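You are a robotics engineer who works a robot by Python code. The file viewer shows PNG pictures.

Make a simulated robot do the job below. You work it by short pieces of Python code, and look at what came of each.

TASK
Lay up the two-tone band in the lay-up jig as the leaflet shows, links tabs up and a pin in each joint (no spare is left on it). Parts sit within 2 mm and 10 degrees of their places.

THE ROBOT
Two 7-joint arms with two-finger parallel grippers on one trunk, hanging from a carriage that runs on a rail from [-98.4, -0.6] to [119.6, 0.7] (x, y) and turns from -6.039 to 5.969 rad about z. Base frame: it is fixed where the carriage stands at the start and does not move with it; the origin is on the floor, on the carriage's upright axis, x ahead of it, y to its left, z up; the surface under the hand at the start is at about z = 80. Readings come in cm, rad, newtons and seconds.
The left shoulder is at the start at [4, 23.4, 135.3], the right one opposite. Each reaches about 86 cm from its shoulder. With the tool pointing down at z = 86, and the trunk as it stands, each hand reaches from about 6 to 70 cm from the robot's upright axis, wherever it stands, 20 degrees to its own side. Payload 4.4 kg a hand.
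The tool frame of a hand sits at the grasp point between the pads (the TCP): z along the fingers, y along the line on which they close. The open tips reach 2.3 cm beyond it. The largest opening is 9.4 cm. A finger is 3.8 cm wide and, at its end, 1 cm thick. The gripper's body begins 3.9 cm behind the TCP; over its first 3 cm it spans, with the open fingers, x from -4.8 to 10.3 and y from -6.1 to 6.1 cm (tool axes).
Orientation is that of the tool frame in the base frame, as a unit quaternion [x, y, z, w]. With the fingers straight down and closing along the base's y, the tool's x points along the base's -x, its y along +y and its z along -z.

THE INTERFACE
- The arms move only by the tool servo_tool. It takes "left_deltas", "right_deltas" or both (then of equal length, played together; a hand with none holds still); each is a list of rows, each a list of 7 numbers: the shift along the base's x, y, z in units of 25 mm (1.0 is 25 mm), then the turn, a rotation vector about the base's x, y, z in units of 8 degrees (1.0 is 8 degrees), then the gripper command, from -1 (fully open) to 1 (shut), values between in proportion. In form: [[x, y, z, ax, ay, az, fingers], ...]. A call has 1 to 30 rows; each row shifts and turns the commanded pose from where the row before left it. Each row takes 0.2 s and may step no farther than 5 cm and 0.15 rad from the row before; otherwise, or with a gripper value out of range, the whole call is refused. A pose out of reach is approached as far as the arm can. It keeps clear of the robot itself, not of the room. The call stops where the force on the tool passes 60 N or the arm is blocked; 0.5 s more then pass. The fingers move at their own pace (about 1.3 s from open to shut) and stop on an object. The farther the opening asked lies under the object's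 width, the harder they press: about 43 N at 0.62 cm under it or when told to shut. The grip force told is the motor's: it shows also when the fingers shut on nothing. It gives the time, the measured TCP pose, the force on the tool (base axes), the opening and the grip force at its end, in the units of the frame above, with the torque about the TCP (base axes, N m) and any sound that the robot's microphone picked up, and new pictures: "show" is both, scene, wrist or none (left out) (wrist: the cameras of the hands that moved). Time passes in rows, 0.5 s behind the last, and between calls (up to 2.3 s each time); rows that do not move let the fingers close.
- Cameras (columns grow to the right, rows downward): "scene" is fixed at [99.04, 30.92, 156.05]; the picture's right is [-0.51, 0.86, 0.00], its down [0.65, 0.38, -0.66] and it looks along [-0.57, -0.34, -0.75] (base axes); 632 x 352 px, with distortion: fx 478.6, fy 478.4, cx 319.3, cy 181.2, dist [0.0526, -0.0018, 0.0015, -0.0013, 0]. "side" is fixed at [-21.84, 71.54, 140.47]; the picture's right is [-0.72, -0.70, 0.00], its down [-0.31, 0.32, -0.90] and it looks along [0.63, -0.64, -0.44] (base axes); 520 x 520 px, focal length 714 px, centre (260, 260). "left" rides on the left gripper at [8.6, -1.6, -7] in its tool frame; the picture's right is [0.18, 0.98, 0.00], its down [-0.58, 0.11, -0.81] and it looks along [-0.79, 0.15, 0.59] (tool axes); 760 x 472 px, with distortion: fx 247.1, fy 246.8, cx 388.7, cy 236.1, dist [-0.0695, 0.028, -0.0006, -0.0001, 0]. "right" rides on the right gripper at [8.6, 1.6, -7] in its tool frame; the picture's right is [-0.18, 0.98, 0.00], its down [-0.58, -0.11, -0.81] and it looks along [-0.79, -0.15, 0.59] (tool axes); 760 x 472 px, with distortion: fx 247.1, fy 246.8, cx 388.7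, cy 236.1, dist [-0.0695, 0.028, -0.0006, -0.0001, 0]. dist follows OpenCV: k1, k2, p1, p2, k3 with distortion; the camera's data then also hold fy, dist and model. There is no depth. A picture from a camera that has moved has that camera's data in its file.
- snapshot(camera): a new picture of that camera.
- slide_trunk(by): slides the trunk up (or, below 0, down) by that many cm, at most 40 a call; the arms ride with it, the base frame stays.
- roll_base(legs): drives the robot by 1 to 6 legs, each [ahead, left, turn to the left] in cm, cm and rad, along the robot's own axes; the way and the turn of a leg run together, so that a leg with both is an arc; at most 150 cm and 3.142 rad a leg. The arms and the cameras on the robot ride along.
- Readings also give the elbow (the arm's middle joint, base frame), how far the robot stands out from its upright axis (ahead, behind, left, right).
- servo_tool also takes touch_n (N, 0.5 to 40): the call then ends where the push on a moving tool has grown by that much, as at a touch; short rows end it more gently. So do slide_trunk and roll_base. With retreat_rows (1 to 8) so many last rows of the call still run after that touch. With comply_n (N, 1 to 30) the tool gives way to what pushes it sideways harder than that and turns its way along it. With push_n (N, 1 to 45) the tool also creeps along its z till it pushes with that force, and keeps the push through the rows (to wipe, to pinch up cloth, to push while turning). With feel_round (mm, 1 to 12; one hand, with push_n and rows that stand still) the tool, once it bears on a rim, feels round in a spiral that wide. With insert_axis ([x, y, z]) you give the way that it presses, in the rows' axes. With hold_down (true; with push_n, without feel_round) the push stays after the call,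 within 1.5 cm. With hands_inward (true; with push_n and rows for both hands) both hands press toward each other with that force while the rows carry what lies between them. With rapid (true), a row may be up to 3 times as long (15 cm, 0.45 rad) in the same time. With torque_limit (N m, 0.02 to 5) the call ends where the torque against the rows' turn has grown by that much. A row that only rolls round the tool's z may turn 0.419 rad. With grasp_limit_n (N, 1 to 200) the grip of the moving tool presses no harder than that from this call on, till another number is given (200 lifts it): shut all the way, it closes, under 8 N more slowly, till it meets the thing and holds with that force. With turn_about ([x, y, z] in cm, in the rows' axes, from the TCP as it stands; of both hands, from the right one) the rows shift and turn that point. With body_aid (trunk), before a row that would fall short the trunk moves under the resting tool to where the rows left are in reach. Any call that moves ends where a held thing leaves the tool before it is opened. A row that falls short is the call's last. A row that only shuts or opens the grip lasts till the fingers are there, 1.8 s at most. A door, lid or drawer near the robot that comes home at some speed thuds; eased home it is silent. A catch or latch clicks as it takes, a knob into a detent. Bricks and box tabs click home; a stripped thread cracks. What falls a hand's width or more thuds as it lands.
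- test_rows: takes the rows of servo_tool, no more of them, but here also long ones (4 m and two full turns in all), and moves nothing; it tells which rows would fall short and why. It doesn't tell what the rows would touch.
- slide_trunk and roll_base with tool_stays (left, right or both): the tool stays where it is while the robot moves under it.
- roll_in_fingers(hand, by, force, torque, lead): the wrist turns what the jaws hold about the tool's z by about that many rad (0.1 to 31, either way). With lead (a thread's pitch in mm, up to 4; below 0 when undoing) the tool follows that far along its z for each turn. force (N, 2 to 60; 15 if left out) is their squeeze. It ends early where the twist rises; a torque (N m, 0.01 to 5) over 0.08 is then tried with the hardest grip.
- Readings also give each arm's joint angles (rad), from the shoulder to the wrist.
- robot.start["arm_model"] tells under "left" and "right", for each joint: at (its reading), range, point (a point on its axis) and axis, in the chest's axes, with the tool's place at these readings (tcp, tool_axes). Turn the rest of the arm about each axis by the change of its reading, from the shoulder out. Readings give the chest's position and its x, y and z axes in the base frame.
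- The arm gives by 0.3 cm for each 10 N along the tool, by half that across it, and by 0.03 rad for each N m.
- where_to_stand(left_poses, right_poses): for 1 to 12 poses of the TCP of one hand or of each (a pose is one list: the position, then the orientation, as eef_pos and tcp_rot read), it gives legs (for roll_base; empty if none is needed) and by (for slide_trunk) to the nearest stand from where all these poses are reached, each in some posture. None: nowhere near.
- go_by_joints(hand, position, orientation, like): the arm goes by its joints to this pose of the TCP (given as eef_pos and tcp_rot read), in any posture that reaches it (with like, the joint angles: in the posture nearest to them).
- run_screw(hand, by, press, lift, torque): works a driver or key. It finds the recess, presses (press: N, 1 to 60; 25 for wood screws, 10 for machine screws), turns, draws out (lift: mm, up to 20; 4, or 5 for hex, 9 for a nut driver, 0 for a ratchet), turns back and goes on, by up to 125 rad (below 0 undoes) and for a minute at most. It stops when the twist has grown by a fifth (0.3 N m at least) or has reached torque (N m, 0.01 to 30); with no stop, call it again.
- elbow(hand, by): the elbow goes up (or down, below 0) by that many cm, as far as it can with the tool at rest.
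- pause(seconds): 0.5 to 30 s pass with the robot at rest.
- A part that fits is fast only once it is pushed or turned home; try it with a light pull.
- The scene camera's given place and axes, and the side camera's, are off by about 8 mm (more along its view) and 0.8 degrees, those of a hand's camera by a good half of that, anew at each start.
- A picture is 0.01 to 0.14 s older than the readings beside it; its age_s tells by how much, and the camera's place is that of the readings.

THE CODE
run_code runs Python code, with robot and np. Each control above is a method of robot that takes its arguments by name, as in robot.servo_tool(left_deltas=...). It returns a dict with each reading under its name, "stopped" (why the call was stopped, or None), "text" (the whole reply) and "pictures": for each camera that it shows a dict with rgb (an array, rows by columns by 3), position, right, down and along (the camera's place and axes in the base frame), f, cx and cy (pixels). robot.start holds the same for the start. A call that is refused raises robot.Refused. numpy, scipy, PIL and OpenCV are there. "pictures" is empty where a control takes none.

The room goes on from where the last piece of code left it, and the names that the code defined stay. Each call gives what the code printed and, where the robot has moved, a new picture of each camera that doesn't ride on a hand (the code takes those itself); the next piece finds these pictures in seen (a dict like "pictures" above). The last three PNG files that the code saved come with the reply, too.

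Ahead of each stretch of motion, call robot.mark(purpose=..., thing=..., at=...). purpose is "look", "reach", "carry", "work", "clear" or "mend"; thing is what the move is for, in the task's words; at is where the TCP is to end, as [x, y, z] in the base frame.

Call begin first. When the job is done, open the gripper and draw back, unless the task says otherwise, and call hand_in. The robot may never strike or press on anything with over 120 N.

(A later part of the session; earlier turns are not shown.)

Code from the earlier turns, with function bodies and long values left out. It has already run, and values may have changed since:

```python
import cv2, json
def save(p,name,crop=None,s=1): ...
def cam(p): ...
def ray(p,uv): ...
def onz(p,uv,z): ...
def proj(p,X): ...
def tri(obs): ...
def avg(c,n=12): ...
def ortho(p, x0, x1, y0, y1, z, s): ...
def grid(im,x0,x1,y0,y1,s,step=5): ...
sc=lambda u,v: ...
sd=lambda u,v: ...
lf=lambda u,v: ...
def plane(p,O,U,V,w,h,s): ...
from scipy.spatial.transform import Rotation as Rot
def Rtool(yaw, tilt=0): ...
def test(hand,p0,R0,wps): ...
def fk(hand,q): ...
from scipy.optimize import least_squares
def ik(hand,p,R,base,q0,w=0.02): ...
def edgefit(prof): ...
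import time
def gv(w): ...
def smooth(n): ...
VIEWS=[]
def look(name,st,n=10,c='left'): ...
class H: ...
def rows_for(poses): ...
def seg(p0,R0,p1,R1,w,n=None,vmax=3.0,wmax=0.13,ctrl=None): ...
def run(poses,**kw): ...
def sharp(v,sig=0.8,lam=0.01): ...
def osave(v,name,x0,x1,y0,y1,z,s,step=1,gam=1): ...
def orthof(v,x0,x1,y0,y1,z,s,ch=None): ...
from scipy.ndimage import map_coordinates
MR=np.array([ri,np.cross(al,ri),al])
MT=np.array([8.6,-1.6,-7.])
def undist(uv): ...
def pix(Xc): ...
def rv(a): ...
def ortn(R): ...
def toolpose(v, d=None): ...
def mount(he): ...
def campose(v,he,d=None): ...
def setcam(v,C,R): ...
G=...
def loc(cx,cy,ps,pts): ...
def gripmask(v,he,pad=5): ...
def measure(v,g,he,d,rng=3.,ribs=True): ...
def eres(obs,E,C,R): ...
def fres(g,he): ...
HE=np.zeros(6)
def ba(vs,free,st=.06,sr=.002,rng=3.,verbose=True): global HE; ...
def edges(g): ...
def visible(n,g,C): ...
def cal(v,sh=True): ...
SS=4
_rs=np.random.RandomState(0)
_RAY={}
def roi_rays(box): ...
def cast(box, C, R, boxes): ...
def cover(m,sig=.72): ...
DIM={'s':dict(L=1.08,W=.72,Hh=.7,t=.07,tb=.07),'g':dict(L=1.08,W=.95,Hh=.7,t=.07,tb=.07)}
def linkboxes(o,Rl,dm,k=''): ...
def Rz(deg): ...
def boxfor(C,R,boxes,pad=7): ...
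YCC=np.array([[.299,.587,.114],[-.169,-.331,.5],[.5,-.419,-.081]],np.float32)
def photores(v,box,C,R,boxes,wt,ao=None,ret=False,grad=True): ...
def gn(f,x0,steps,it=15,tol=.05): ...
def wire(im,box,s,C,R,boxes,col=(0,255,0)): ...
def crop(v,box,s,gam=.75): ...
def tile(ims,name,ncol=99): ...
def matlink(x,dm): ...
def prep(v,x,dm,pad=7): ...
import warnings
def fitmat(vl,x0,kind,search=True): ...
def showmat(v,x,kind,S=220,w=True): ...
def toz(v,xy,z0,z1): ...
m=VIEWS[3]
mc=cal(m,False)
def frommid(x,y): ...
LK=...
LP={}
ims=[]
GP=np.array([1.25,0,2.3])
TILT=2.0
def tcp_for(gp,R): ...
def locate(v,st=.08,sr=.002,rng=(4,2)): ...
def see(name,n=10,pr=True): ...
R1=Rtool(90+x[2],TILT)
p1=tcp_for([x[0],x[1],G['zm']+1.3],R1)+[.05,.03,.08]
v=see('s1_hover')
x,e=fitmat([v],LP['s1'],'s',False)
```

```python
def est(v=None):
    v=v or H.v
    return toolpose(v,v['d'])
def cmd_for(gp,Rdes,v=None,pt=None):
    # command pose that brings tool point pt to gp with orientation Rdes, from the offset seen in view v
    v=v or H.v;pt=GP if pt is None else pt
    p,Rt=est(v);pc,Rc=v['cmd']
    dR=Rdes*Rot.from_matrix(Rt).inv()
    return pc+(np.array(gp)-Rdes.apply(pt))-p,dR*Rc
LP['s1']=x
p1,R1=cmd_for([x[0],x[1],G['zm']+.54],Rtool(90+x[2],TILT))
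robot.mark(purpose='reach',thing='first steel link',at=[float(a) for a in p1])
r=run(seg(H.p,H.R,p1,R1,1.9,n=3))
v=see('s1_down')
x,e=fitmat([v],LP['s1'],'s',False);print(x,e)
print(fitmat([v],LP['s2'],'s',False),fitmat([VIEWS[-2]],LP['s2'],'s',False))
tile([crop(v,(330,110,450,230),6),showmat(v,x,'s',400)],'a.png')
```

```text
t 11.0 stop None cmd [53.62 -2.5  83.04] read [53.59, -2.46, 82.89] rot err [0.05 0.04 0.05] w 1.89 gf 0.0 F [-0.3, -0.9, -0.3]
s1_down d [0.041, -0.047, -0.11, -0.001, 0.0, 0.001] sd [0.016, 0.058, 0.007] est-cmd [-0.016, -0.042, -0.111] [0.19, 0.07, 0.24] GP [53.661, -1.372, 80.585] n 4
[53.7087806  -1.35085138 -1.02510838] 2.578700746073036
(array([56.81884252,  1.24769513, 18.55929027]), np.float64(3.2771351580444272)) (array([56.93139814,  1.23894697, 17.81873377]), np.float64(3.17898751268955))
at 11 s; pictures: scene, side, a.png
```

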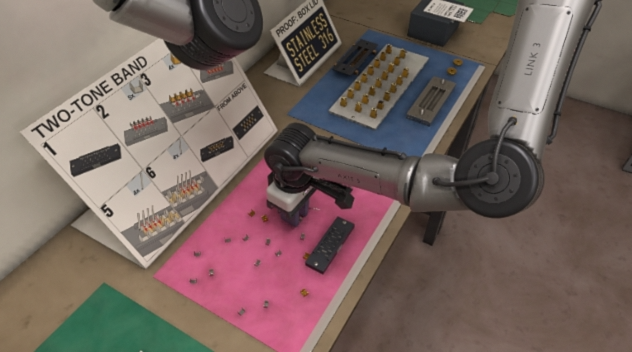

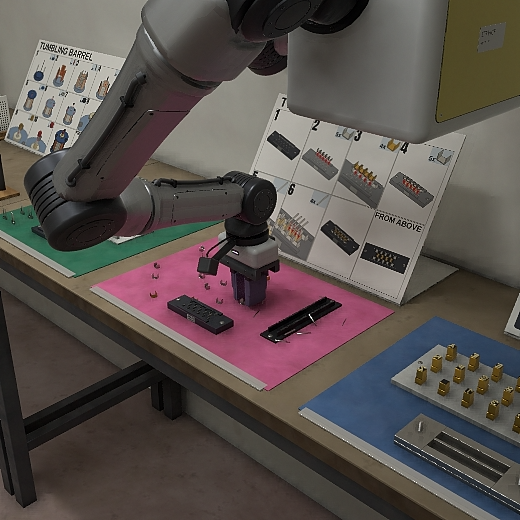

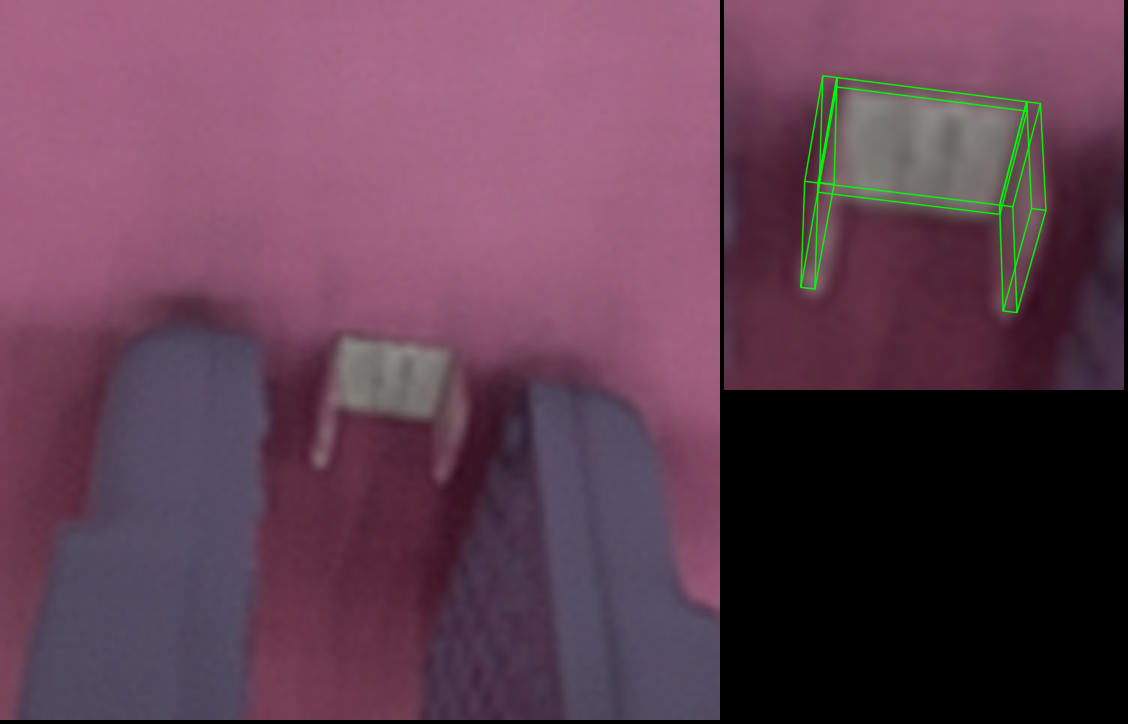

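```python
robot.mark(purpose='reach',thing='first steel link',at=[float(a) for a in H.p])
r=run([(H.p,H.R,0.0)],grasp_limit_n=4)
v=see('s1_shut')
x,e=fitmat([v],x,'s',False);print(x,e)
tile([crop(v,(330,110,450,230),6),showmat(v,x,'s',400)],'a.png')
```

```text
t 12.4 stop None cmd [53.62 -2.5  83.04] read [53.57, -2.48, 82.88] rot err [0.05 0.04 0.05] w 1.03 gf 6.1 F [0.2, 0.7, 0.1]
s1_shut d [0.026, -0.102, -0.162, -0.0, -0.0, -0.001] sd [0.011, 0.002, 0.006] est-cmd [-0.055, -0.118, -0.172] [0.21, 0.05, 0.14] GP [53.625, -1.448, 80.524] n 6
[53.7805742  -1.40021463  2.86637612] 1.3243413371709716
at 12 s; pictures: scene, side, a.png
```

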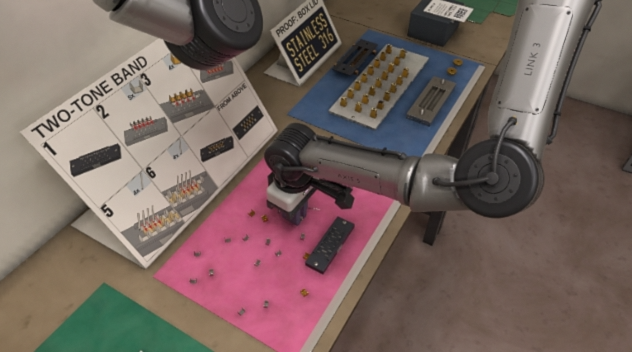

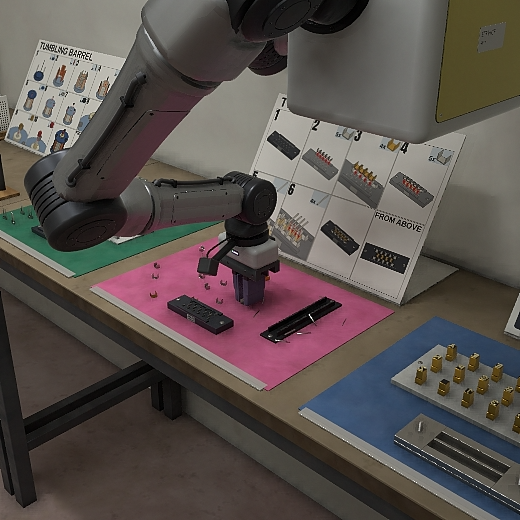

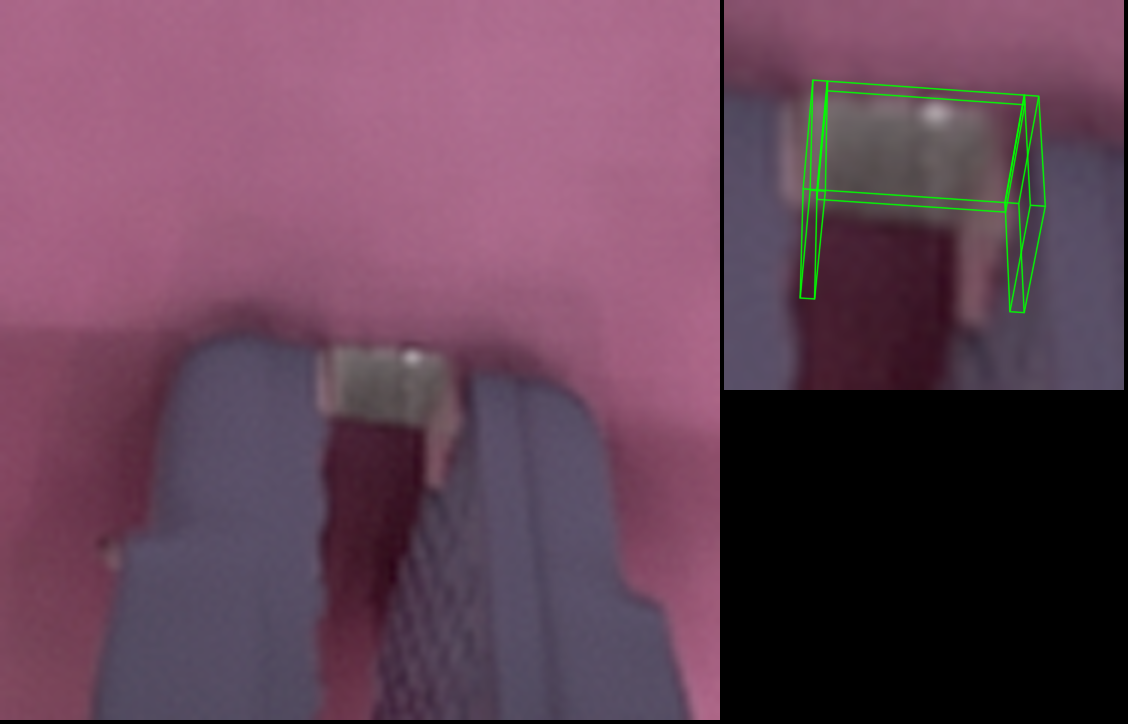

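```python
BIAS=np.array([-.03,-.04,-.10]);RB=Rot.from_rotvec(np.radians([.2,0,.12]))
def cmd0(gp,Rdes,pt=None):
    return np.array(gp,float)-Rdes.apply(GP if pt is None else pt)-BIAS,RB.inv()*Rdes
ROWY={'b':-.86,'m':0.,'f':.86}
def slot(row,i):
    return loc(G['jx'],G['jy'],G['jpsi'],[((i-(1.5 if row=='m' else 2))*G['pitch'],ROWY[row],G['jz'])])[0]
s=slot('b',0);print(s)
p1,R1=cmd0(s+[0,0.05,1.3],Rtool(90+np.degrees(G['jpsi']),TILT))
robot.mark(purpose='carry',thing='steel link 1, back row',at=[float(a) for a in p1])
r=run(seg(H.p,H.R,p1,R1,0.0,vmax=1.8,ctrl=[H.p+[0,0,4],p1+[0,-1,1.5]]))
v=see('b0_hover',16)
tile([crop(v,(270,80,590,230),5,.6)],'a.png')
```

```text
[53.20763816  5.76619153 81.41805749]
t 14.7 stop None cmd [53.24  4.69 85.16] read [53.14, 4.83, 85.21] rot err [-0.07  0.01  0.1 ] w 1.03 gf 6.0 F [0.1, -0.4, -0.1]
b0_hover d [-0.01, -0.133, -0.224, -0.001, -0.002, 0.001] sd [0.005, 0.004, 0.006] est-cmd [-0.115, 0.028, -0.101] [-0.06, -0.08, 0.16] GP [53.125, 5.874, 82.712] n 18
at 15 s; pictures: scene, side, a.png
```

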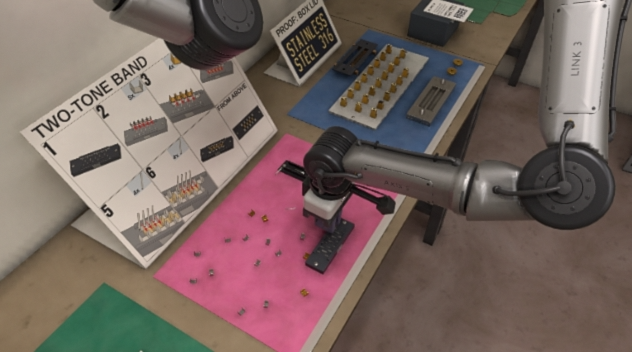

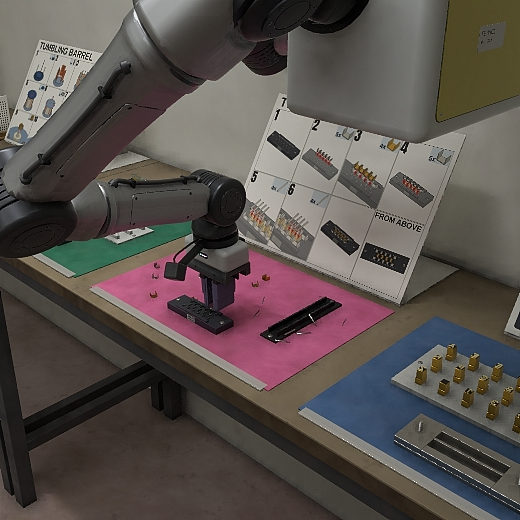

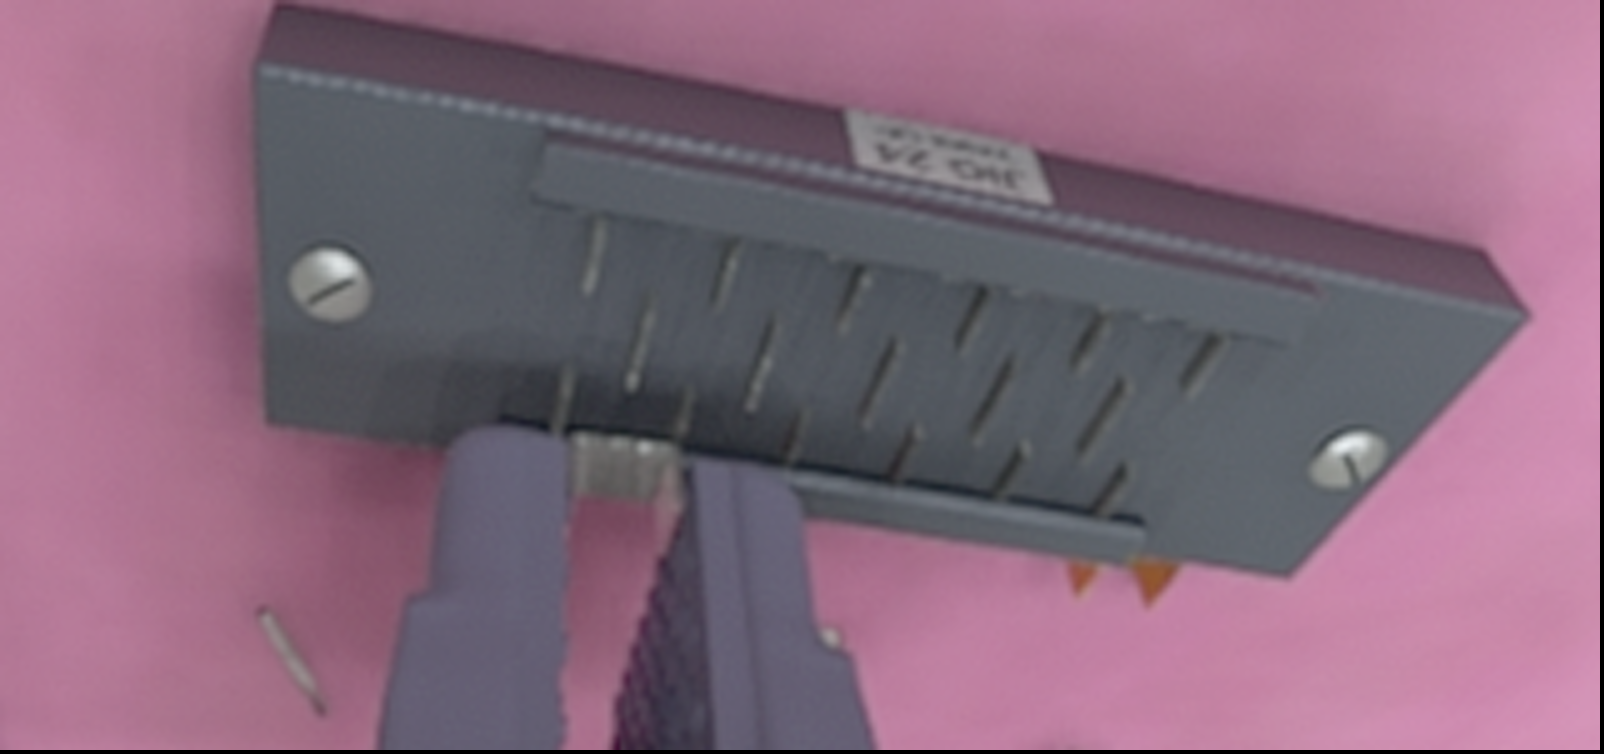

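```python
import os;print(os.cpu_count())
for v in VIEWS:
    if 'cmd' in v or v['name'] in('mid','h1'):
        if 'cmd' not in v: v['cmd']=(np.array([60,8,97.]),Rtool(125)) if v['name']=='mid' else (np.array([55.2,2.5,88.5]),Rtool(92))
def rebase(v):
    # prior of a view = its commanded pose (steadier than the noisy reading)
    p0,R0=toolpose(v,v.get('d'));pc,Rc=v['cmd'];Rt=(RB*Rc).as_matrix();p=pc+BIAS
    v['raw']=(MR@Rt.T,p+Rt@MT);v['d']=np.r_[p0-p,Rot.from_matrix(R0@Rt.T).as_rotvec()]
for v in VIEWS:
    if 'cmd' in v: rebase(v);print(v['name'],np.round(v['d'],3))
CORN=np.array([[a,b,d] for a in(-1,1) for b in(-1,1) for d in(-1,1)],float)
def cast(box,C,R,boxes,names=None):
    n,sh=roi_rays(box);n=n.reshape(sh+(3,));best=np.full(sh,1e9,np.float32);lab=np.zeros(sh,np.int16);names={} if names is None else names
    for c,Rb,h,tag in boxes:
        h=np.abs(np.array(h,np.float32));uv=(pix((c+(CORN*h)@Rb.T-C)@R.T)-box[:2]+.5)*SS;mg=3+int(.03*np.ptp(uv,axis=0).max())
        a0,b0=np.maximum(uv.min(0).astype(int)-mg,0);a1,b1=np.minimum(uv.max(0).astype(int)+mg,(sh[1],sh[0]))
        o=(Rb.T@(C-c)).astype(np.float32)
        ids=np.array([names.setdefault(tag(a,o[a]>0) if callable(tag) else (tag,a),len(names)+1) for a in range(3)],np.int16)
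        if a1<=a0 or b1<=b0: continue
        sl=(slice(b0,b1),slice(a0,a1));d=n[sl]@(R@Rb).astype(np.float32)+1e-12
        inv=1/d;hi=h*np.abs(inv);m=-o*inv;ta=m-hi;tb=m+hi
        t0=np.maximum(np.maximum(ta[...,0],ta[...,1]),ta[...,2]);t1=np.minimum(np.minimum(tb[...,0],tb[...,1]),tb[...,2])
        hit=(t0<t1)&(t0>0)&(t0<best[sl]);best[sl][hit]=t0[hit];lab[sl][hit]=ids[ta[hit].argmax(1)]
    return lab,names
def down(a,sig=.72):
    a=cv2.resize(a.astype(np.float32),None,fx=.5,fy=.5,interpolation=cv2.INTER_AREA)
    a=cv2.GaussianBlur(a,(0,0),sig*SS/2,borderType=cv2.BORDER_REPLICATE)
    return cv2.resize(a,None,fx=2/SS,fy=2/SS,interpolation=cv2.INTER_AREA)
cover=down
G.update(jx=55.6,jy=6.72,ja=5.9,jb=1.85,jz=81.3,ch=.05,ra_=3.62,ri=1.25,ro=1.76,rh_=.2,rt=.07,rz=.12,mw=.48,oi=.52,lw=.9,pitch=1.22)
def jigboxes(g,ribs=True):
    Rj=rv([0,0,g['jpsi']]);o=np.array([g['jx'],g['jy'],g['jz']]);B=[];h=g['jz']-g['zm'];c=g['ch']
    def add(p,hs,tag,Rb=np.eye(3)): B.append((o+Rj@np.array(p,float),Rj@Rb,hs,tag))
    add((0,0,-(h+c)/2),(g['ja'],g['jb'],(h-c)/2),lambda a,s:('side',a) if a<2 else 'cham')
    add((0,0,-c/2),(g['ja']-c,g['jb']-c,c/2),lambda a,s:'cham' if a<2 else 'floor')
    add((0,g['jb'],-h/2),(g['lw'],.003,h/2-c-.02),lambda a,s:'label')
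    for s in(-1,1): add((0,s*(g['ri']+g['ro'])/2,g['rh_']/2),(g['ra_'],(g['ro']-g['ri'])/2,g['rh_']/2),'rail%d'%s)
    if ribs:
      for i in range(6):
        for s in(-1,1): add(((i-2.5)*g['pitch'],s*(g['oi']+g['ri'])/2,g['rz']/2),(g['rt']/2,(g['ri']-g['oi'])/2,g['rz']/2),lambda a,sg,i=i,s=s:('ribtop',s) if a==2 else ('rib',i,s))
      for i in range(5): add(((i-2)*g['pitch'],0,g['rz']/2),(g['rt']/2,g['mw'],g['rz']/2),lambda a,sg,i=i:('ribtop',0) if a==2 else ('rib',i,0))
    return B
def hp(a,s=2.5): return a-cv2.GaussianBlur(a,(0,0),s,borderType=cv2.BORDER_REPLICATE)
def lum(v): return v['fl'].astype(np.float32)@YCC[0]
def discmask(m,C,R,X,rad):
    for x in X:
        t=np.linspace(0,6.28,16);P_=np.concatenate([x+np.c_[rad*np.cos(t),rad*np.sin(t),z+0*t] for z in(0,.2)])
        cv2.fillConvexPoly(m,cv2.convexHull(pix((P_-C)@R.T).astype(np.int32)),1)
def boxmask(m,C,R,boxes,pad=0):
    for c,Rb,h,_ in boxes: cv2.fillConvexPoly(m,cv2.convexHull(np.round(pix((c+(CORN*(np.array(h)+pad))@Rb.T-C)@R.T)).astype(np.int32)),1)
class Photo:
    # one view, high-passed luminance, a free shade (with slope) for each face
    def __init__(s,v,box,wt,sg=2.5):
        s.box=box;s.sg=sg;s.y=hp(lum(v)[box[1]:box[3],box[0]:box[2]],sg);s.w=np.sqrt(wt).astype(np.float32);s.names={}
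        h,w=s.y.shape;s.yy,s.xx=np.meshgrid(np.linspace(-1,1,h*SS,dtype=np.float32),np.linspace(-1,1,w*SS,dtype=np.float32),indexing='ij')
    def solve(s,C,R,boxes):
        lab,_=cast(s.box,C,R,boxes,s.names);cols=[];s.key=[];lam=[]
        for i in range(len(s.names)+1):
            m=lab==i;n=m.sum()/SS**2
            if n<.3: continue
            cols.append(hp(down(m),s.sg));s.key.append((i,0));lam.append(1e-3)
            if n>60:
                for k,q in((1,s.xx),(2,s.yy)): cols.append(hp(down(m*q),s.sg));s.key.append((i,k));lam.append(1e-2)
        s.A=np.stack([(c*s.w).ravel() for c in cols],1).astype(np.float64);s.N=s.A.T@s.A+np.diag(lam);y=(s.y*s.w).ravel()
        co=np.linalg.solve(s.N,s.A.T@y);s.T=np.zeros((3,len(s.names)+200),np.float32)
        for (i,k),c in zip(s.key,co): s.T[k,i]=c
        s.r=s.A@co-y;return s.r
    def render(s,C,R,boxes):
        lab,_=cast(s.box,C,R,boxes,s.names)
        return (hp(down(s.T[0][lab]+s.T[1][lab]*s.xx+s.T[2][lab]*s.yy),s.sg)*s.w).ravel()
    def perp(s,J): return J-s.A@np.linalg.solve(s.N,s.A.T@J)
def jigphoto(v,extra=()):
    C,R=campose(v,HE,v['d']);B=jigboxes(G);box=boxfor(C,R,B,8);m=gripmask(v,HE,6)
    discmask(m,C,R,loc(G['jx'],G['jy'],G['jpsi'],[(s*5.3,0,G['jz']) for s in(-1,1)]),.55)
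    Rj=rv([0,0,G['jpsi']]);o=np.array([G['jx'],G['jy'],G['jz']])
    boxmask(m,C,R,[(o+Rj@[0,G['jb'],-.6],Rj,(.7,.01,.4),0),(np.array([60.1,4.2,80.5]),np.eye(3),(.8,.7,.5),0)]+list(extra))
    p,Rt=est(v);boxmask(m,C,R,[(p+Rt@[1.25,0,2.5],Rt,(.6,v['w']/2+.1,.5),0)] if v['w']<1.3 else [])
    m[:3]=1
    return Photo(v,box,1.-cv2.GaussianBlur(m.astype(np.float32),(0,0),1)[box[1]:box[3],box[0]:box[2]])
v=VIEWS[-1];ph=jigphoto(v);t0=time.time();r_=ph.solve(*campose(v,HE,v['d']),jigboxes(G));t1=time.time();m_=ph.render(*campose(v,HE,v['d']),jigboxes(G));print(t1-t0,time.time()-t1,r_.std())
def showph(ph,s=4):
    f=lambda a:cv2.resize(np.repeat(np.clip(128+a.reshape(ph.y.shape)*5,0,255).astype(np.uint8)[...,None],3,2),None,fx=s,fy=s,interpolation=cv2.INTER_CUBIC)
    y=(ph.y*ph.w).ravel();return [f(y),f(y+ph.r),f(ph.r)]
tile(showph(ph,3)[:2],'a.png',1)
```

```text
2
mid [0.085 0.108 0.052 0.    0.002 0.   ]
h1 [-0.03   0.018 -0.019 -0.001 -0.003  0.   ]
s1_hover [ 0.135  0.027  0.021  0.001 -0.003 -0.001]
s1_down [ 0.014 -0.002 -0.011 -0.     0.001  0.002]
s1_shut [-0.025 -0.078 -0.072  0.     0.001  0.   ]
b0_hover [-0.085  0.068 -0.001 -0.004 -0.001  0.001]
0.6859304904937744 0.17769336700439453 2.014146490652197
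at 15 s; pictures: a.png
```

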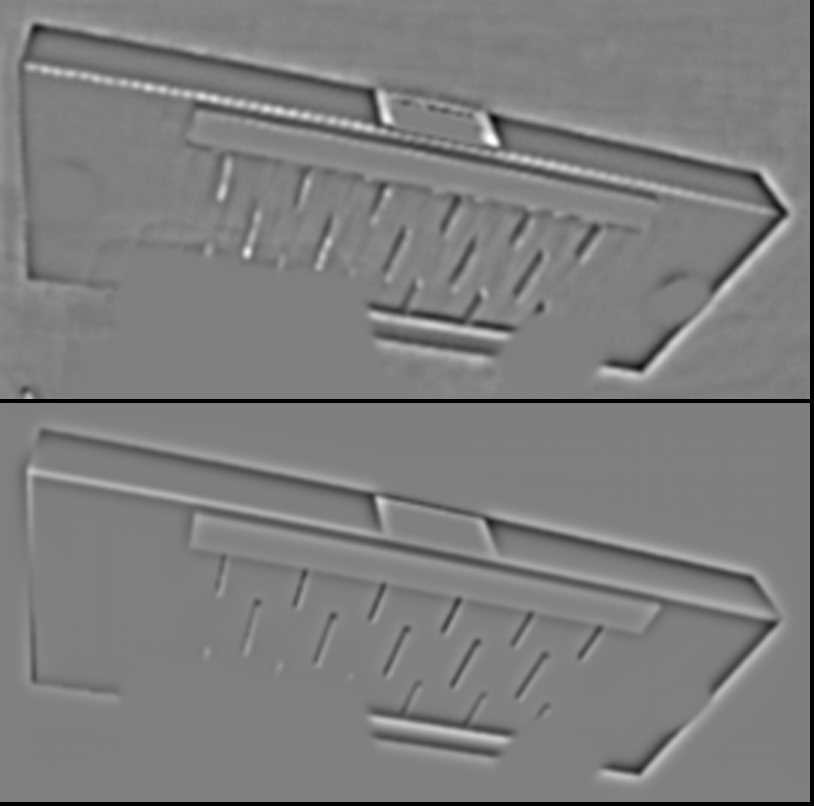

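```python
def edges(g):
    M=lambda *p:loc(55,0,g['psi'],[(x-55,y,z) for x,y,z in p]);zm=g['zm']
    return dict(mx0=M((g['mx0'],-16,zm),(g['mx0'],11,zm)),mx1=M((g['mx1'],-16,zm),(g['mx1'],11,zm)),my0=M((36,g['my0'],zm),(75.5,g['my0'],zm)),ys=M((36,g['ys'],zm),(75,g['ys'],zm)))
def rob(e): return np.sign(e)*np.sqrt(2*np.log1p(e*e/2))
def edgeres(v,g,he,d):
    return np.concatenate([np.zeros(0)]+[rob(e/.3)*min(1,np.sqrt(6/len(e))) for n,e in eres(v['obs'],edges(g),*campose(v,he,d)).items()])
JK=dict(jx=.01,jy=.01,jpsi=.002,ja=.01,jb=.01,jz=.01,zm=.01,ch=.01,ra_=.02,ri=.015,ro=.015,rh_=.015,rt=.01,rz=.015,mw=.02,oi=.02,lw=.02,pitch=.004)
MK=dict(mx0=.01,mx1=.01,my0=.01,ys=.01,psi=.001,pw=.01,pg=.01)
DS=np.array([.01,.01,.01,.001,.001,.001])
def joint(vall,vph,it=4,SIG=6.):
    global HE
    keys=list(JK)+list(MK);nk=len(keys);G0=dict(G)
    for v in vall: v['obs']=measure(v,G,HE,v['d'],2.5)
    PH={id(v):jigphoto(v) for v in vph}
    def un(x):
        g=dict(G);g.update(zip(keys,x[6:6+nk]));return g,x[:6],x[6+nk:].reshape(-1,6)
    def small(x):
        g,he,ds=un(x);o=[he[:3]/.5,he[3:]/.01,fres(g,he).ravel()/.3,[(g[k]-G0[k])/(20*s) for k,s in JK.items()]]
        for v,d in zip(vall,ds): o+=[d[:3]/(.04 if 'cmd' in v else .1),d[3:]/.002,edgeres(v,g,he,d)]
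        return np.concatenate(o)
    x=np.r_[HE,[G[k] for k in keys],np.concatenate([v['d'] for v in vall])];n=len(x)
    for k in range(it):
        r=small(x);J=np.stack([(small(x+e)-r)/1e-6 for e in np.eye(n)*1e-6],1);A=J.T@J;b=J.T@r;g,he,ds=un(x);rms=[]
        for iv,v in enumerate(vall):
            if id(v) not in PH: continue
            ph=PH[id(v)];d=ds[iv];cp=campose(v,he,d);B=jigboxes(g);r=ph.solve(*cp,B);rms.append(round(float(r.std()),2));m0=ph.render(*cp,B);cols=[]
            for kk,s in JK.items(): cols.append((ph.render(*cp,jigboxes({**g,kk:g[kk]+s}))-ph.render(*cp,jigboxes({**g,kk:g[kk]-s})))/(2*s) if kk not in('jx','jy') else None)
            Jd=np.stack([(ph.render(*campose(v,he,d+e),B)-ph.render(*campose(v,he,d-e),B))/(2*e.sum()) for e in np.diag(DS)],1)
            cols[0]=-Jd[:,0];cols[1]=-Jd[:,1]
            # mount terms by the chain rule
            def cv(he,d):
                C,R=campose(v,he,d);return np.r_[C,Rot.from_matrix(R.T@cp[1]).as_rotvec()]
            Td=np.stack([(cv(he,d+e)-cv(he,d))/1e-6 for e in np.eye(6)*1e-6],1);Th=np.stack([(cv(he+e,d)-cv(he,d))/1e-6 for e in np.eye(6)*1e-6],1)
            Jv=ph.perp(np.c_[Jd@np.linalg.solve(Td,Th),np.stack(cols,1),Jd].astype(float))/SIG;idx=np.r_[0:6+len(JK),6+nk+6*iv:12+nk+6*iv]
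            w=1/(1+(r/6)**2);A[np.ix_(idx,idx)]+=(Jv*w[:,None]).T@Jv;b[idx]+=(Jv*w[:,None]).T@r/SIG
        x=x-np.linalg.solve(A,b);print(k,rms)
    g,HE,ds=un(x);G.update(g);sd=np.sqrt(np.diag(np.linalg.inv(A)))
    for v,d in zip(vall,ds): v['d']=d;print(v['name'],np.round(d,3).tolist(),{n:round(float(np.median(e)),2) for n,e in eres(v['obs'],edges(G),*campose(v,HE,d)).items()})
    print('HE',np.round(HE,4).tolist(),np.round(sd[:6],4).tolist());print({k:(round(float(G[k]),3),round(float(e),3)) for k,e in zip(keys,sd[6:])})
    return PH
t0=time.time()
vall=[VIEWS[0]]+VIEWS[2:];PH=joint(vall,[VIEWS[3],VIEWS[4],VIEWS[-1]],2);print(time.time()-t0)
```

```text
0 [2.08, 1.89, 2.01]
1 [1.9, 1.58, 1.57]
start [-0.083, -0.054, -0.038, 0.0, 0.002, -0.002] {'mx1': 0.04, 'my0': -0.03, 'ys': -0.0}
rolled [-0.084, 0.026, 0.08, -0.001, 0.001, -0.002] {'mx1': -0.01, 'my0': -0.03, 'ys': 0.04}
mid [0.062, 0.054, 0.044, 0.001, 0.004, 0.0] {'mx1': -0.07, 'my0': 0.12, 'ys': 0.36}
h1 [-0.013, -0.032, -0.026, -0.001, -0.002, -0.0] {'mx0': 0.15, 'mx1': -0.01, 'my0': -0.0}
s1_hover [0.039, -0.006, 0.019, -0.0, -0.004, 0.001] {'mx0': -0.0, 'mx1': -0.02, 'my0': 0.08}
s1_down [0.008, -0.015, -0.003, -0.0, 0.001, 0.001] {'mx0': -0.01, 'mx1': 0.01, 'my0': -0.04}
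s1_shut [0.005, -0.011, -0.057, 0.0, 0.002, 0.001] {'mx0': -0.01, 'mx1': 0.04, 'my0': -0.02}
b0_hover [-0.075, 0.017, 0.014, -0.005, -0.001, -0.0] {'mx0': -0.08, 'mx1': 0.1, 'ys': -0.04}
HE [0.198, -0.0432, 0.292, -0.0016, -0.0025, 0.0009] [0.0323, 0.0135, 0.0295, 0.0009, 0.0009, 0.0008]
{'jx': (55.623, 0.023), 'jy': (6.663, 0.033), 'jpsi': (0.005, 0.0), 'ja': (5.951, 0.003), 'jb': (1.871, 0.002), 'jz': (81.3, 0.032), 'zm': (80.11, 0.033), 'ch': (0.043, 0.003), 'ra_': (3.594, 0.007), 'ri': (1.272, 0.001), 'ro': (1.775, 0.002), 'rh_': (0.191, 0.004), 'rt': (0.102, 0.004), 'rz': (0.161, 0.006), 'mw': (0.487, 0.008), 'oi': (0.501, 0.008), 'lw': (0.924, 0.004), 'pitch': (1.21, 0.001), 'mx0': (34.113, 0.027), 'mx1': (77.118, 0.029), 'my0': (-17.475, 0.04), 'ys': (12.284, 0.034), 'psi': (0.004, 0.001), 'pw': (1.777, 0.02), 'pg': (0.104, 0.01)}
41.86895036697388
at 15 s; pictures: none, as the robot has not moved
```

```python
PH=joint(vall,[VIEWS[3],VIEWS[4],VIEWS[-1]],3)
tile(showph(PH[id(VIEWS[-1])],3)[:2]+showph(PH[id(VIEWS[4])],3)[:2],'a.png',2)
def shift(a,b,box):
    A=hp(lum(a))[box[1]:box[3],box[0]:box[2]];B=hp(lum(b))
    yy,xx=np.mgrid[box[1]:box[3],box[0]:box[2]]
    s=least_squares(lambda t:(t[2]*map_coordinates(B,[yy+t[1],xx+t[0]],order=3)-A).ravel(),[0,0,1.]);return np.round(s.x,2)
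a,b=VIEWS[-3],VIEWS[-2]
for box in [(455,85,505,135),(275,85,330,155),(470,270,560,300),(230,295,330,340)]: print(shift(a,b,box))
print('held link',shift(VIEWS[-2],VIEWS[-1],(386,168,404,182)))
```

```text
0 [1.81, 1.43, 1.44]
1 [1.77, 1.39, 1.41]
2 [1.77, 1.35, 1.4]
start [-0.045, -0.09, -0.074, 0.0, 0.001, -0.001] {'mx1': 0.04, 'my0': 0.03, 'ys': -0.03}
rolled [-0.062, 0.014, 0.044, -0.0, 0.001, -0.002] {'mx1': -0.0, 'my0': -0.01, 'ys': 0.03}
mid [0.026, 0.058, 0.048, 0.001, 0.003, 0.001] {'mx1': -0.11, 'my0': 0.19, 'ys': 0.38}
h1 [-0.003, -0.03, -0.026, 0.0, -0.001, -0.001] {'mx0': 0.04, 'mx1': -0.07, 'my0': -0.1}
s1_hover [0.04, -0.008, 0.021, -0.0, -0.004, 0.001] {'mx0': -0.01, 'mx1': -0.02, 'my0': -0.02}
s1_down [0.006, -0.015, -0.0, -0.0, 0.001, 0.001] {'mx0': -0.02, 'mx1': 0.01, 'my0': -0.04}
s1_shut [0.007, -0.015, -0.054, 0.0, 0.002, 0.001] {'mx0': -0.01, 'mx1': 0.02, 'my0': -0.06}
b0_hover [-0.059, 0.022, 0.015, -0.005, -0.001, -0.002] {'mx0': -0.02, 'mx1': 0.17, 'ys': -0.15}
HE [0.2101, -0.0655, 0.2843, -0.0013, -0.004, 0.0005] [0.0323, 0.0136, 0.0295, 0.0009, 0.0009, 0.0008]
{'jx': (55.627, 0.023), 'jy': (6.682, 0.033), 'jpsi': (0.005, 0.0), 'ja': (5.972, 0.003), 'jb': (1.881, 0.001), 'jz': (81.307, 0.032), 'zm': (80.142, 0.033), 'ch': (0.039, 0.003), 'ra_': (3.587, 0.006), 'ri': (1.275, 0.001), 'ro': (1.77, 0.002), 'rh_': (0.18, 0.004), 'rt': (0.116, 0.004), 'rz': (0.243, 0.006), 'mw': (0.487, 0.007), 'oi': (0.507, 0.007), 'lw': (0.923, 0.003), 'pitch': (1.204, 0.001), 'mx0': (34.185, 0.027), 'mx1': (77.129, 0.03), 'my0': (-17.365, 0.04), 'ys': (12.303, 0.033), 'psi': (0.005, 0.001), 'pw': (1.782, 0.02), 'pg': (0.107, 0.01)}
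[0.73 1.04 0.9 ]
[0.03 0.64 0.97]
[0.44 0.35 0.82]
[-0.   -0.01  0.96]
held link [-0.04 -0.25  0.63]
at 15 s; pictures: a.png
```

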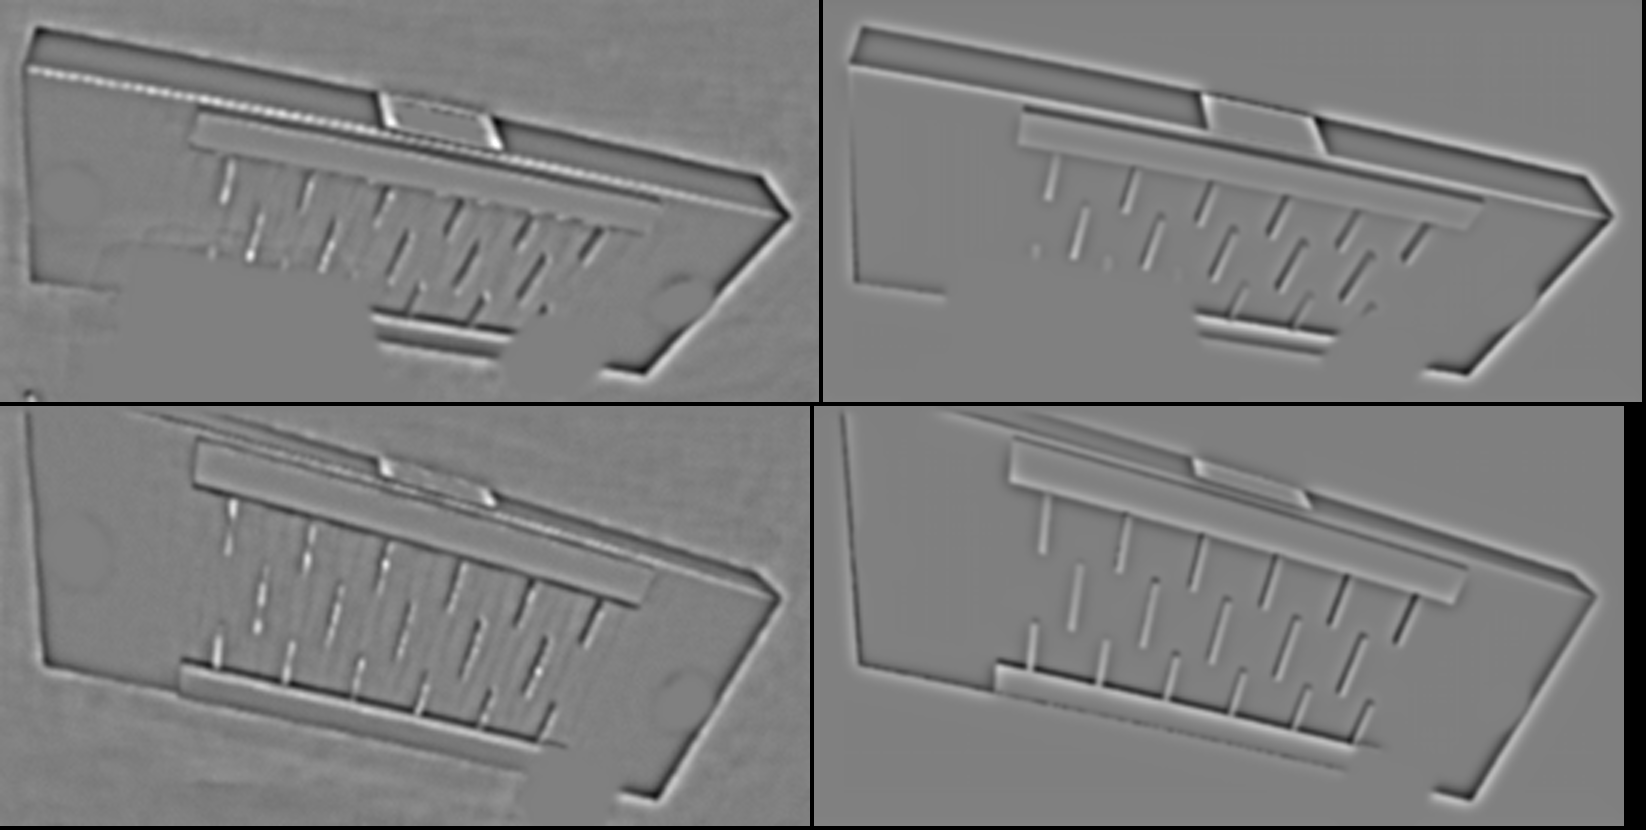

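```python
def locate(v,photo=None,it=3,extra=(),boxes=None):
    if 'raw' not in v:
        pc,Rc=v['cmd'];Rt=(RB*Rc).as_matrix();v['raw']=(MR@Rt.T,pc+BIAS+Rt@MT);v['d']=np.zeros(6)
    def small(d): return np.r_[d[:3]/.05,d[3:]/.003,edgeres(v,G,HE,d)]
    for g_ in(4,2):
        v['obs']=measure(v,G,HE,v['d'],g_)
        if g_==4 and v.get('ph'): continue
        if not v.get('ph'): v['d']=least_squares(small,v['d'],x_scale=DS).x
    C,R=campose(v,HE,v['d']);uv=pix((np.array([[G['jx'],G['jy'],G['jz']]])-C)@R.T)[0]
    if photo is None: photo=(25<uv[1]<260) and (100<uv[0]<660) and np.linalg.norm(C-[G['jx'],G['jy'],G['jz']])<22
    d=v['d'];A=None
    if photo:
        ph=jigphoto(v,extra);B=jigboxes(G) if boxes is None else boxes
        for k in range(it):
            r=small(d);J=np.stack([(small(d+e)-r)/1e-6 for e in np.eye(6)*1e-6],1);A=J.T@J;b=J.T@r
            r=ph.solve(*campose(v,HE,d),B)
            if k<2: Jv=ph.perp(np.stack([(ph.render(*campose(v,HE,d+e),B)-ph.render(*campose(v,HE,d-e),B))/(2*e.sum()) for e in np.diag(DS)],1).astype(float))/6
            w=1/(1+(r/6)**2);A+=(Jv*w[:,None]).T@Jv;b+=(Jv*w[:,None]).T@r/6;st=-np.linalg.solve(A,b);d=d+st*(1.3 if k<it-1 else 1)
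        v['d']=d;v['ph']=round(float(r.std()),2);v['last']=st;H.ph=ph
    return v
def jigframe(X): return rv([0,0,-G['jpsi']])@(np.array(X)-[G['jx'],G['jy'],G['jz']])
def see(name,n=10,pr=True,**kw):
    v=look(name,H.st,n);v['cmd']=(H.p.copy(),H.R);locate(v,**kw);H.v=v
    p,Rt=est(v)
    if pr: print(name,'d',np.round(v['d'][:3],3).tolist(),np.round(np.degrees(v['d'][3:]),2).tolist(),'GP',np.round(p+Rt@GP,3).tolist(),'jig',np.round(jigframe(p+Rt@GP),3).tolist(),'ph',v.get('ph'),np.round(v['last'][:3],3) if 'last' in v else '')
    return v
def wait(s=.5):
    H.st=robot.pause(seconds=s);return H.st
v0=VIEWS[-1];v0['ph']=1;locate(v0);p,Rt=est(v0);print(np.round(v0['d'],3),np.round(jigframe(p+Rt@GP),3))
print(wait(.5)['t']);v1=see('b0_hover2',it=5);print(shift(v0,v1,(300,85,580,130)))
print(wait(1.)['t']);v2=see('b0_hover3',it=5);print(shift(v1,v2,(300,85,580,130)))
```

```text
[-0.058  0.02   0.012 -0.004 -0.001 -0.002] [-2.477 -0.844  1.418]
15.2
b0_hover2 d [-0.061, 0.092, 0.053] [-0.3, -0.06, -0.07] GP [53.15, 5.896, 82.765] jig [-2.481, -0.774, 1.458] ph 1.4 [0.    0.001 0.   ]
[-0.59  1.04  0.94]
16.2
b0_hover3 d [-0.058, 0.075, 0.057] [-0.3, -0.06, -0.09] GP [53.153, 5.879, 82.769] jig [-2.478, -0.791, 1.462] ph 1.39 [-0.  0.  0.]
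[ 0.07 -0.42  0.98]
at 16 s; pictures: scene, side
```

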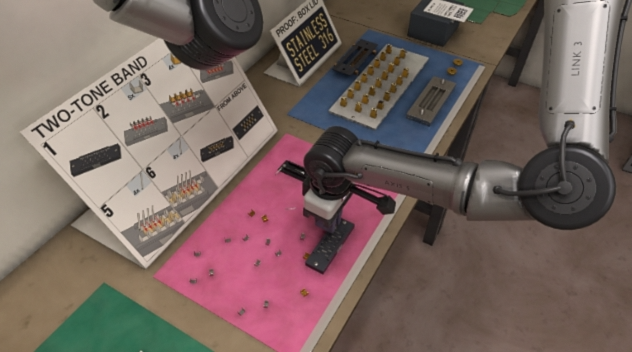

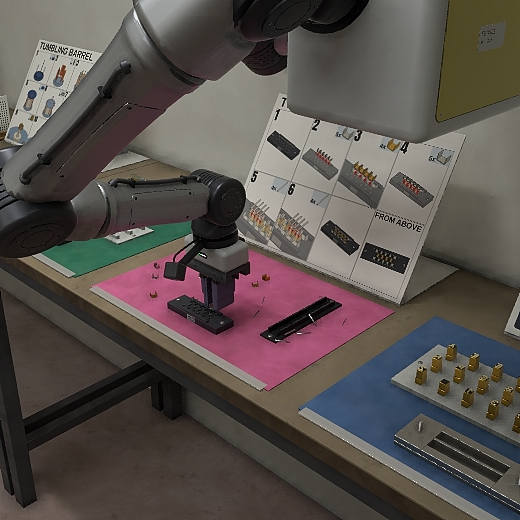

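```python
for i in range(3):
    wait(.5);v3=look('tmp',H.st,4);VIEWS.pop();print(H.st['t'],shift(v2,v3,(300,85,580,130)),shift(v2,v3,(490,150,560,200)),H.st['left_width'],H.st['left_grasp_force'])
def fingerboxes(w):
    B=[];I=np.eye(3);y0=w/2+G['pg']
    for s in(-1,1):
        B.append((np.array([0,s*(y0+.15),0.]),I,(G['pw'],.15,2.3),('pad',s)))
        B.append((np.array([0,s*(y0+.3+.3),0.]),I,(G['pw']+.04,.3,2.3),('fin',s)))
    return B
def heldboxes(x,kind,tilt=TILT):
    # x: link's bottom centre in tool axes (x,y,z), roll about tool y (deg)
    R0=np.array([[0,1,0],[1,0,0],[0,0,-1.]]);Rl=rv([0,np.radians(tilt+x[3]),0])@R0
    return linkboxes(np.array(x[:3]),Rl,DIM[kind])
t_,R_=mount(HE)
# where the link must be if it stood on the mat when the fingers shut
vs_=[v for v in VIEWS if v['name']=='s1_shut'][0];p,Rt=est(vs_);print('mat below GP at the grip',(p+Rt@GP)[2]-G['zm'])
hz=(p+Rt@GP)[2]-G['zm']
box=(372,155,420,200);ims=[]
for v in(vs_,v2):
    wt=np.ones((box[3]-box[1],box[2]-box[0]));FB=fingerboxes(v['w'])
    for free in(0,1):
        f=lambda x:photores(v,box,t_,R_,FB+heldboxes([x[0],x[1],x[2] if free else 2.3+hz,0],'s'),wt)
        x,e=gn(f,[1.25,0,2.3+hz],[.015,.015,.015]);print(v['name'],np.round(x,3),e)
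        if not free: ims+=[crop(v,box,8),wire(wire(crop(v,box,8),box,8,t_,R_,heldboxes([x[0],x[1],2.3+hz,0],'s')),box,8,t_,R_,FB[::2],(255,255,0))]
tile(ims,'a.png')
```

```text
16.7 [-0.03  0.04  1.01] [-0.01  0.05  1.02] 1.03 5.3
17.2 [-0.13  0.08  1.  ] [-0.03  0.09  0.98] 1.03 6.1
17.7 [-0.19  0.09  0.97] [-0.09  0.13  0.97] 1.03 6.0
mat below GP at the grip 0.40082850686360416
s1_shut [ 1.277 -0.015  2.701] 3.0057183183446043
s1_shut [0.973 0.062 3.062] 2.9683964330080683
b0_hover3 [ 1.28  -0.032  2.701] 3.182515862050463
b0_hover3 [ 1.388 -0.056  2.56 ] 3.1973112846052896
at 18 s; pictures: scene, side, a.png
```

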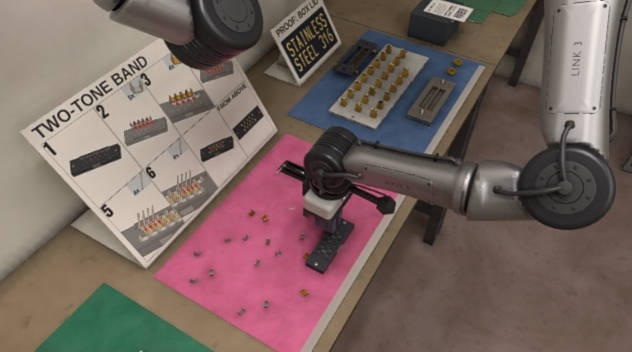

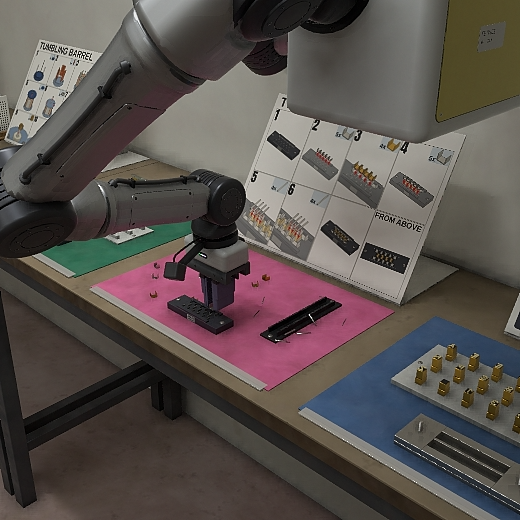

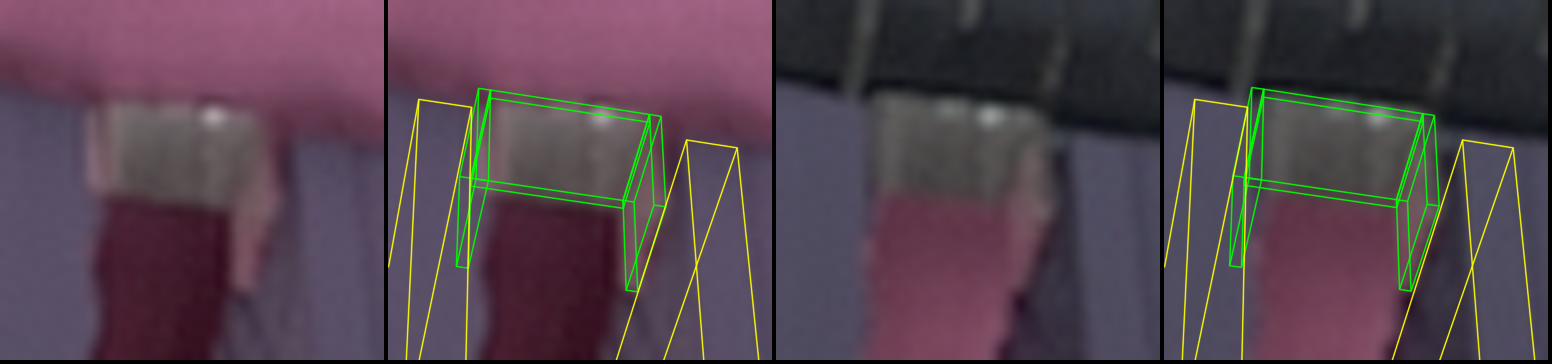

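```python
DIM['s'].update(L=1.05,W=.7);DIM['g'].update(L=1.05)
ROWY={'b':-.88,'m':0.,'f':.88}
H.v=v2;H.held=np.array([1.27,0,2.70])
def Rjig(t=TILT): return Rtool(90+np.degrees(G['jpsi']),t)
def hold(n=4): return [(None,None,None)]*n
_rf=rows_for
def fill(poses):
    out=[];last=(H.p,H.R,H.w)
    for a in poses:
        last=tuple(l if b is None else b for l,b in zip(last,a));out.append(last)
    return out
def go(poses,**kw): return run(fill(poses),**kw)
def heldpos(v=None):
    p,Rt=est(v);return p+Rt@H.held
def sjig(row,i): return jigframe(slot(row,i))
p1,R1=cmd_for(slot('b',0)+[0,0,.36],Rjig(),pt=H.held)
robot.mark(purpose='carry',thing='steel link 1, back row',at=[float(a) for a in p1])
r=go(seg(H.p,H.R,p1,R1,0.0,n=4)+hold(4))
v=see('b0_low');print('link - slot',np.round(jigframe(heldpos())-sjig('b',0),3))
box=(350,125,450,205);C,R=campose(v,HE,v['d'])
tile([crop(v,box,8,.55),wire(crop(v,box,8,.55),box,8,C,R,linkboxes(slot('b',0),rv([0,0,G['jpsi']]),DIM['s'])[:1]+jigboxes(G)[5:9]+jigboxes(G)[17:18])],'a.png')
```

```text
t 19.4 stop None cmd [53.32  4.58 84.45] read [53.32, 4.69, 84.47] rot err [0.04 0.19 0.07] w 1.03 gf 6.0 F [0.4, 0.5, -0.3]
b0_low d [-0.017, -0.039, 0.058] [-0.11, 0.11, -0.11] GP [53.258, 5.678, 82.072] jig [-2.374, -0.993, 0.765] ph 1.37 [ 0.  0. -0.]
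link - slot [ 0.034 -0.106  0.364]
at 19 s; pictures: scene, side, a.png
```

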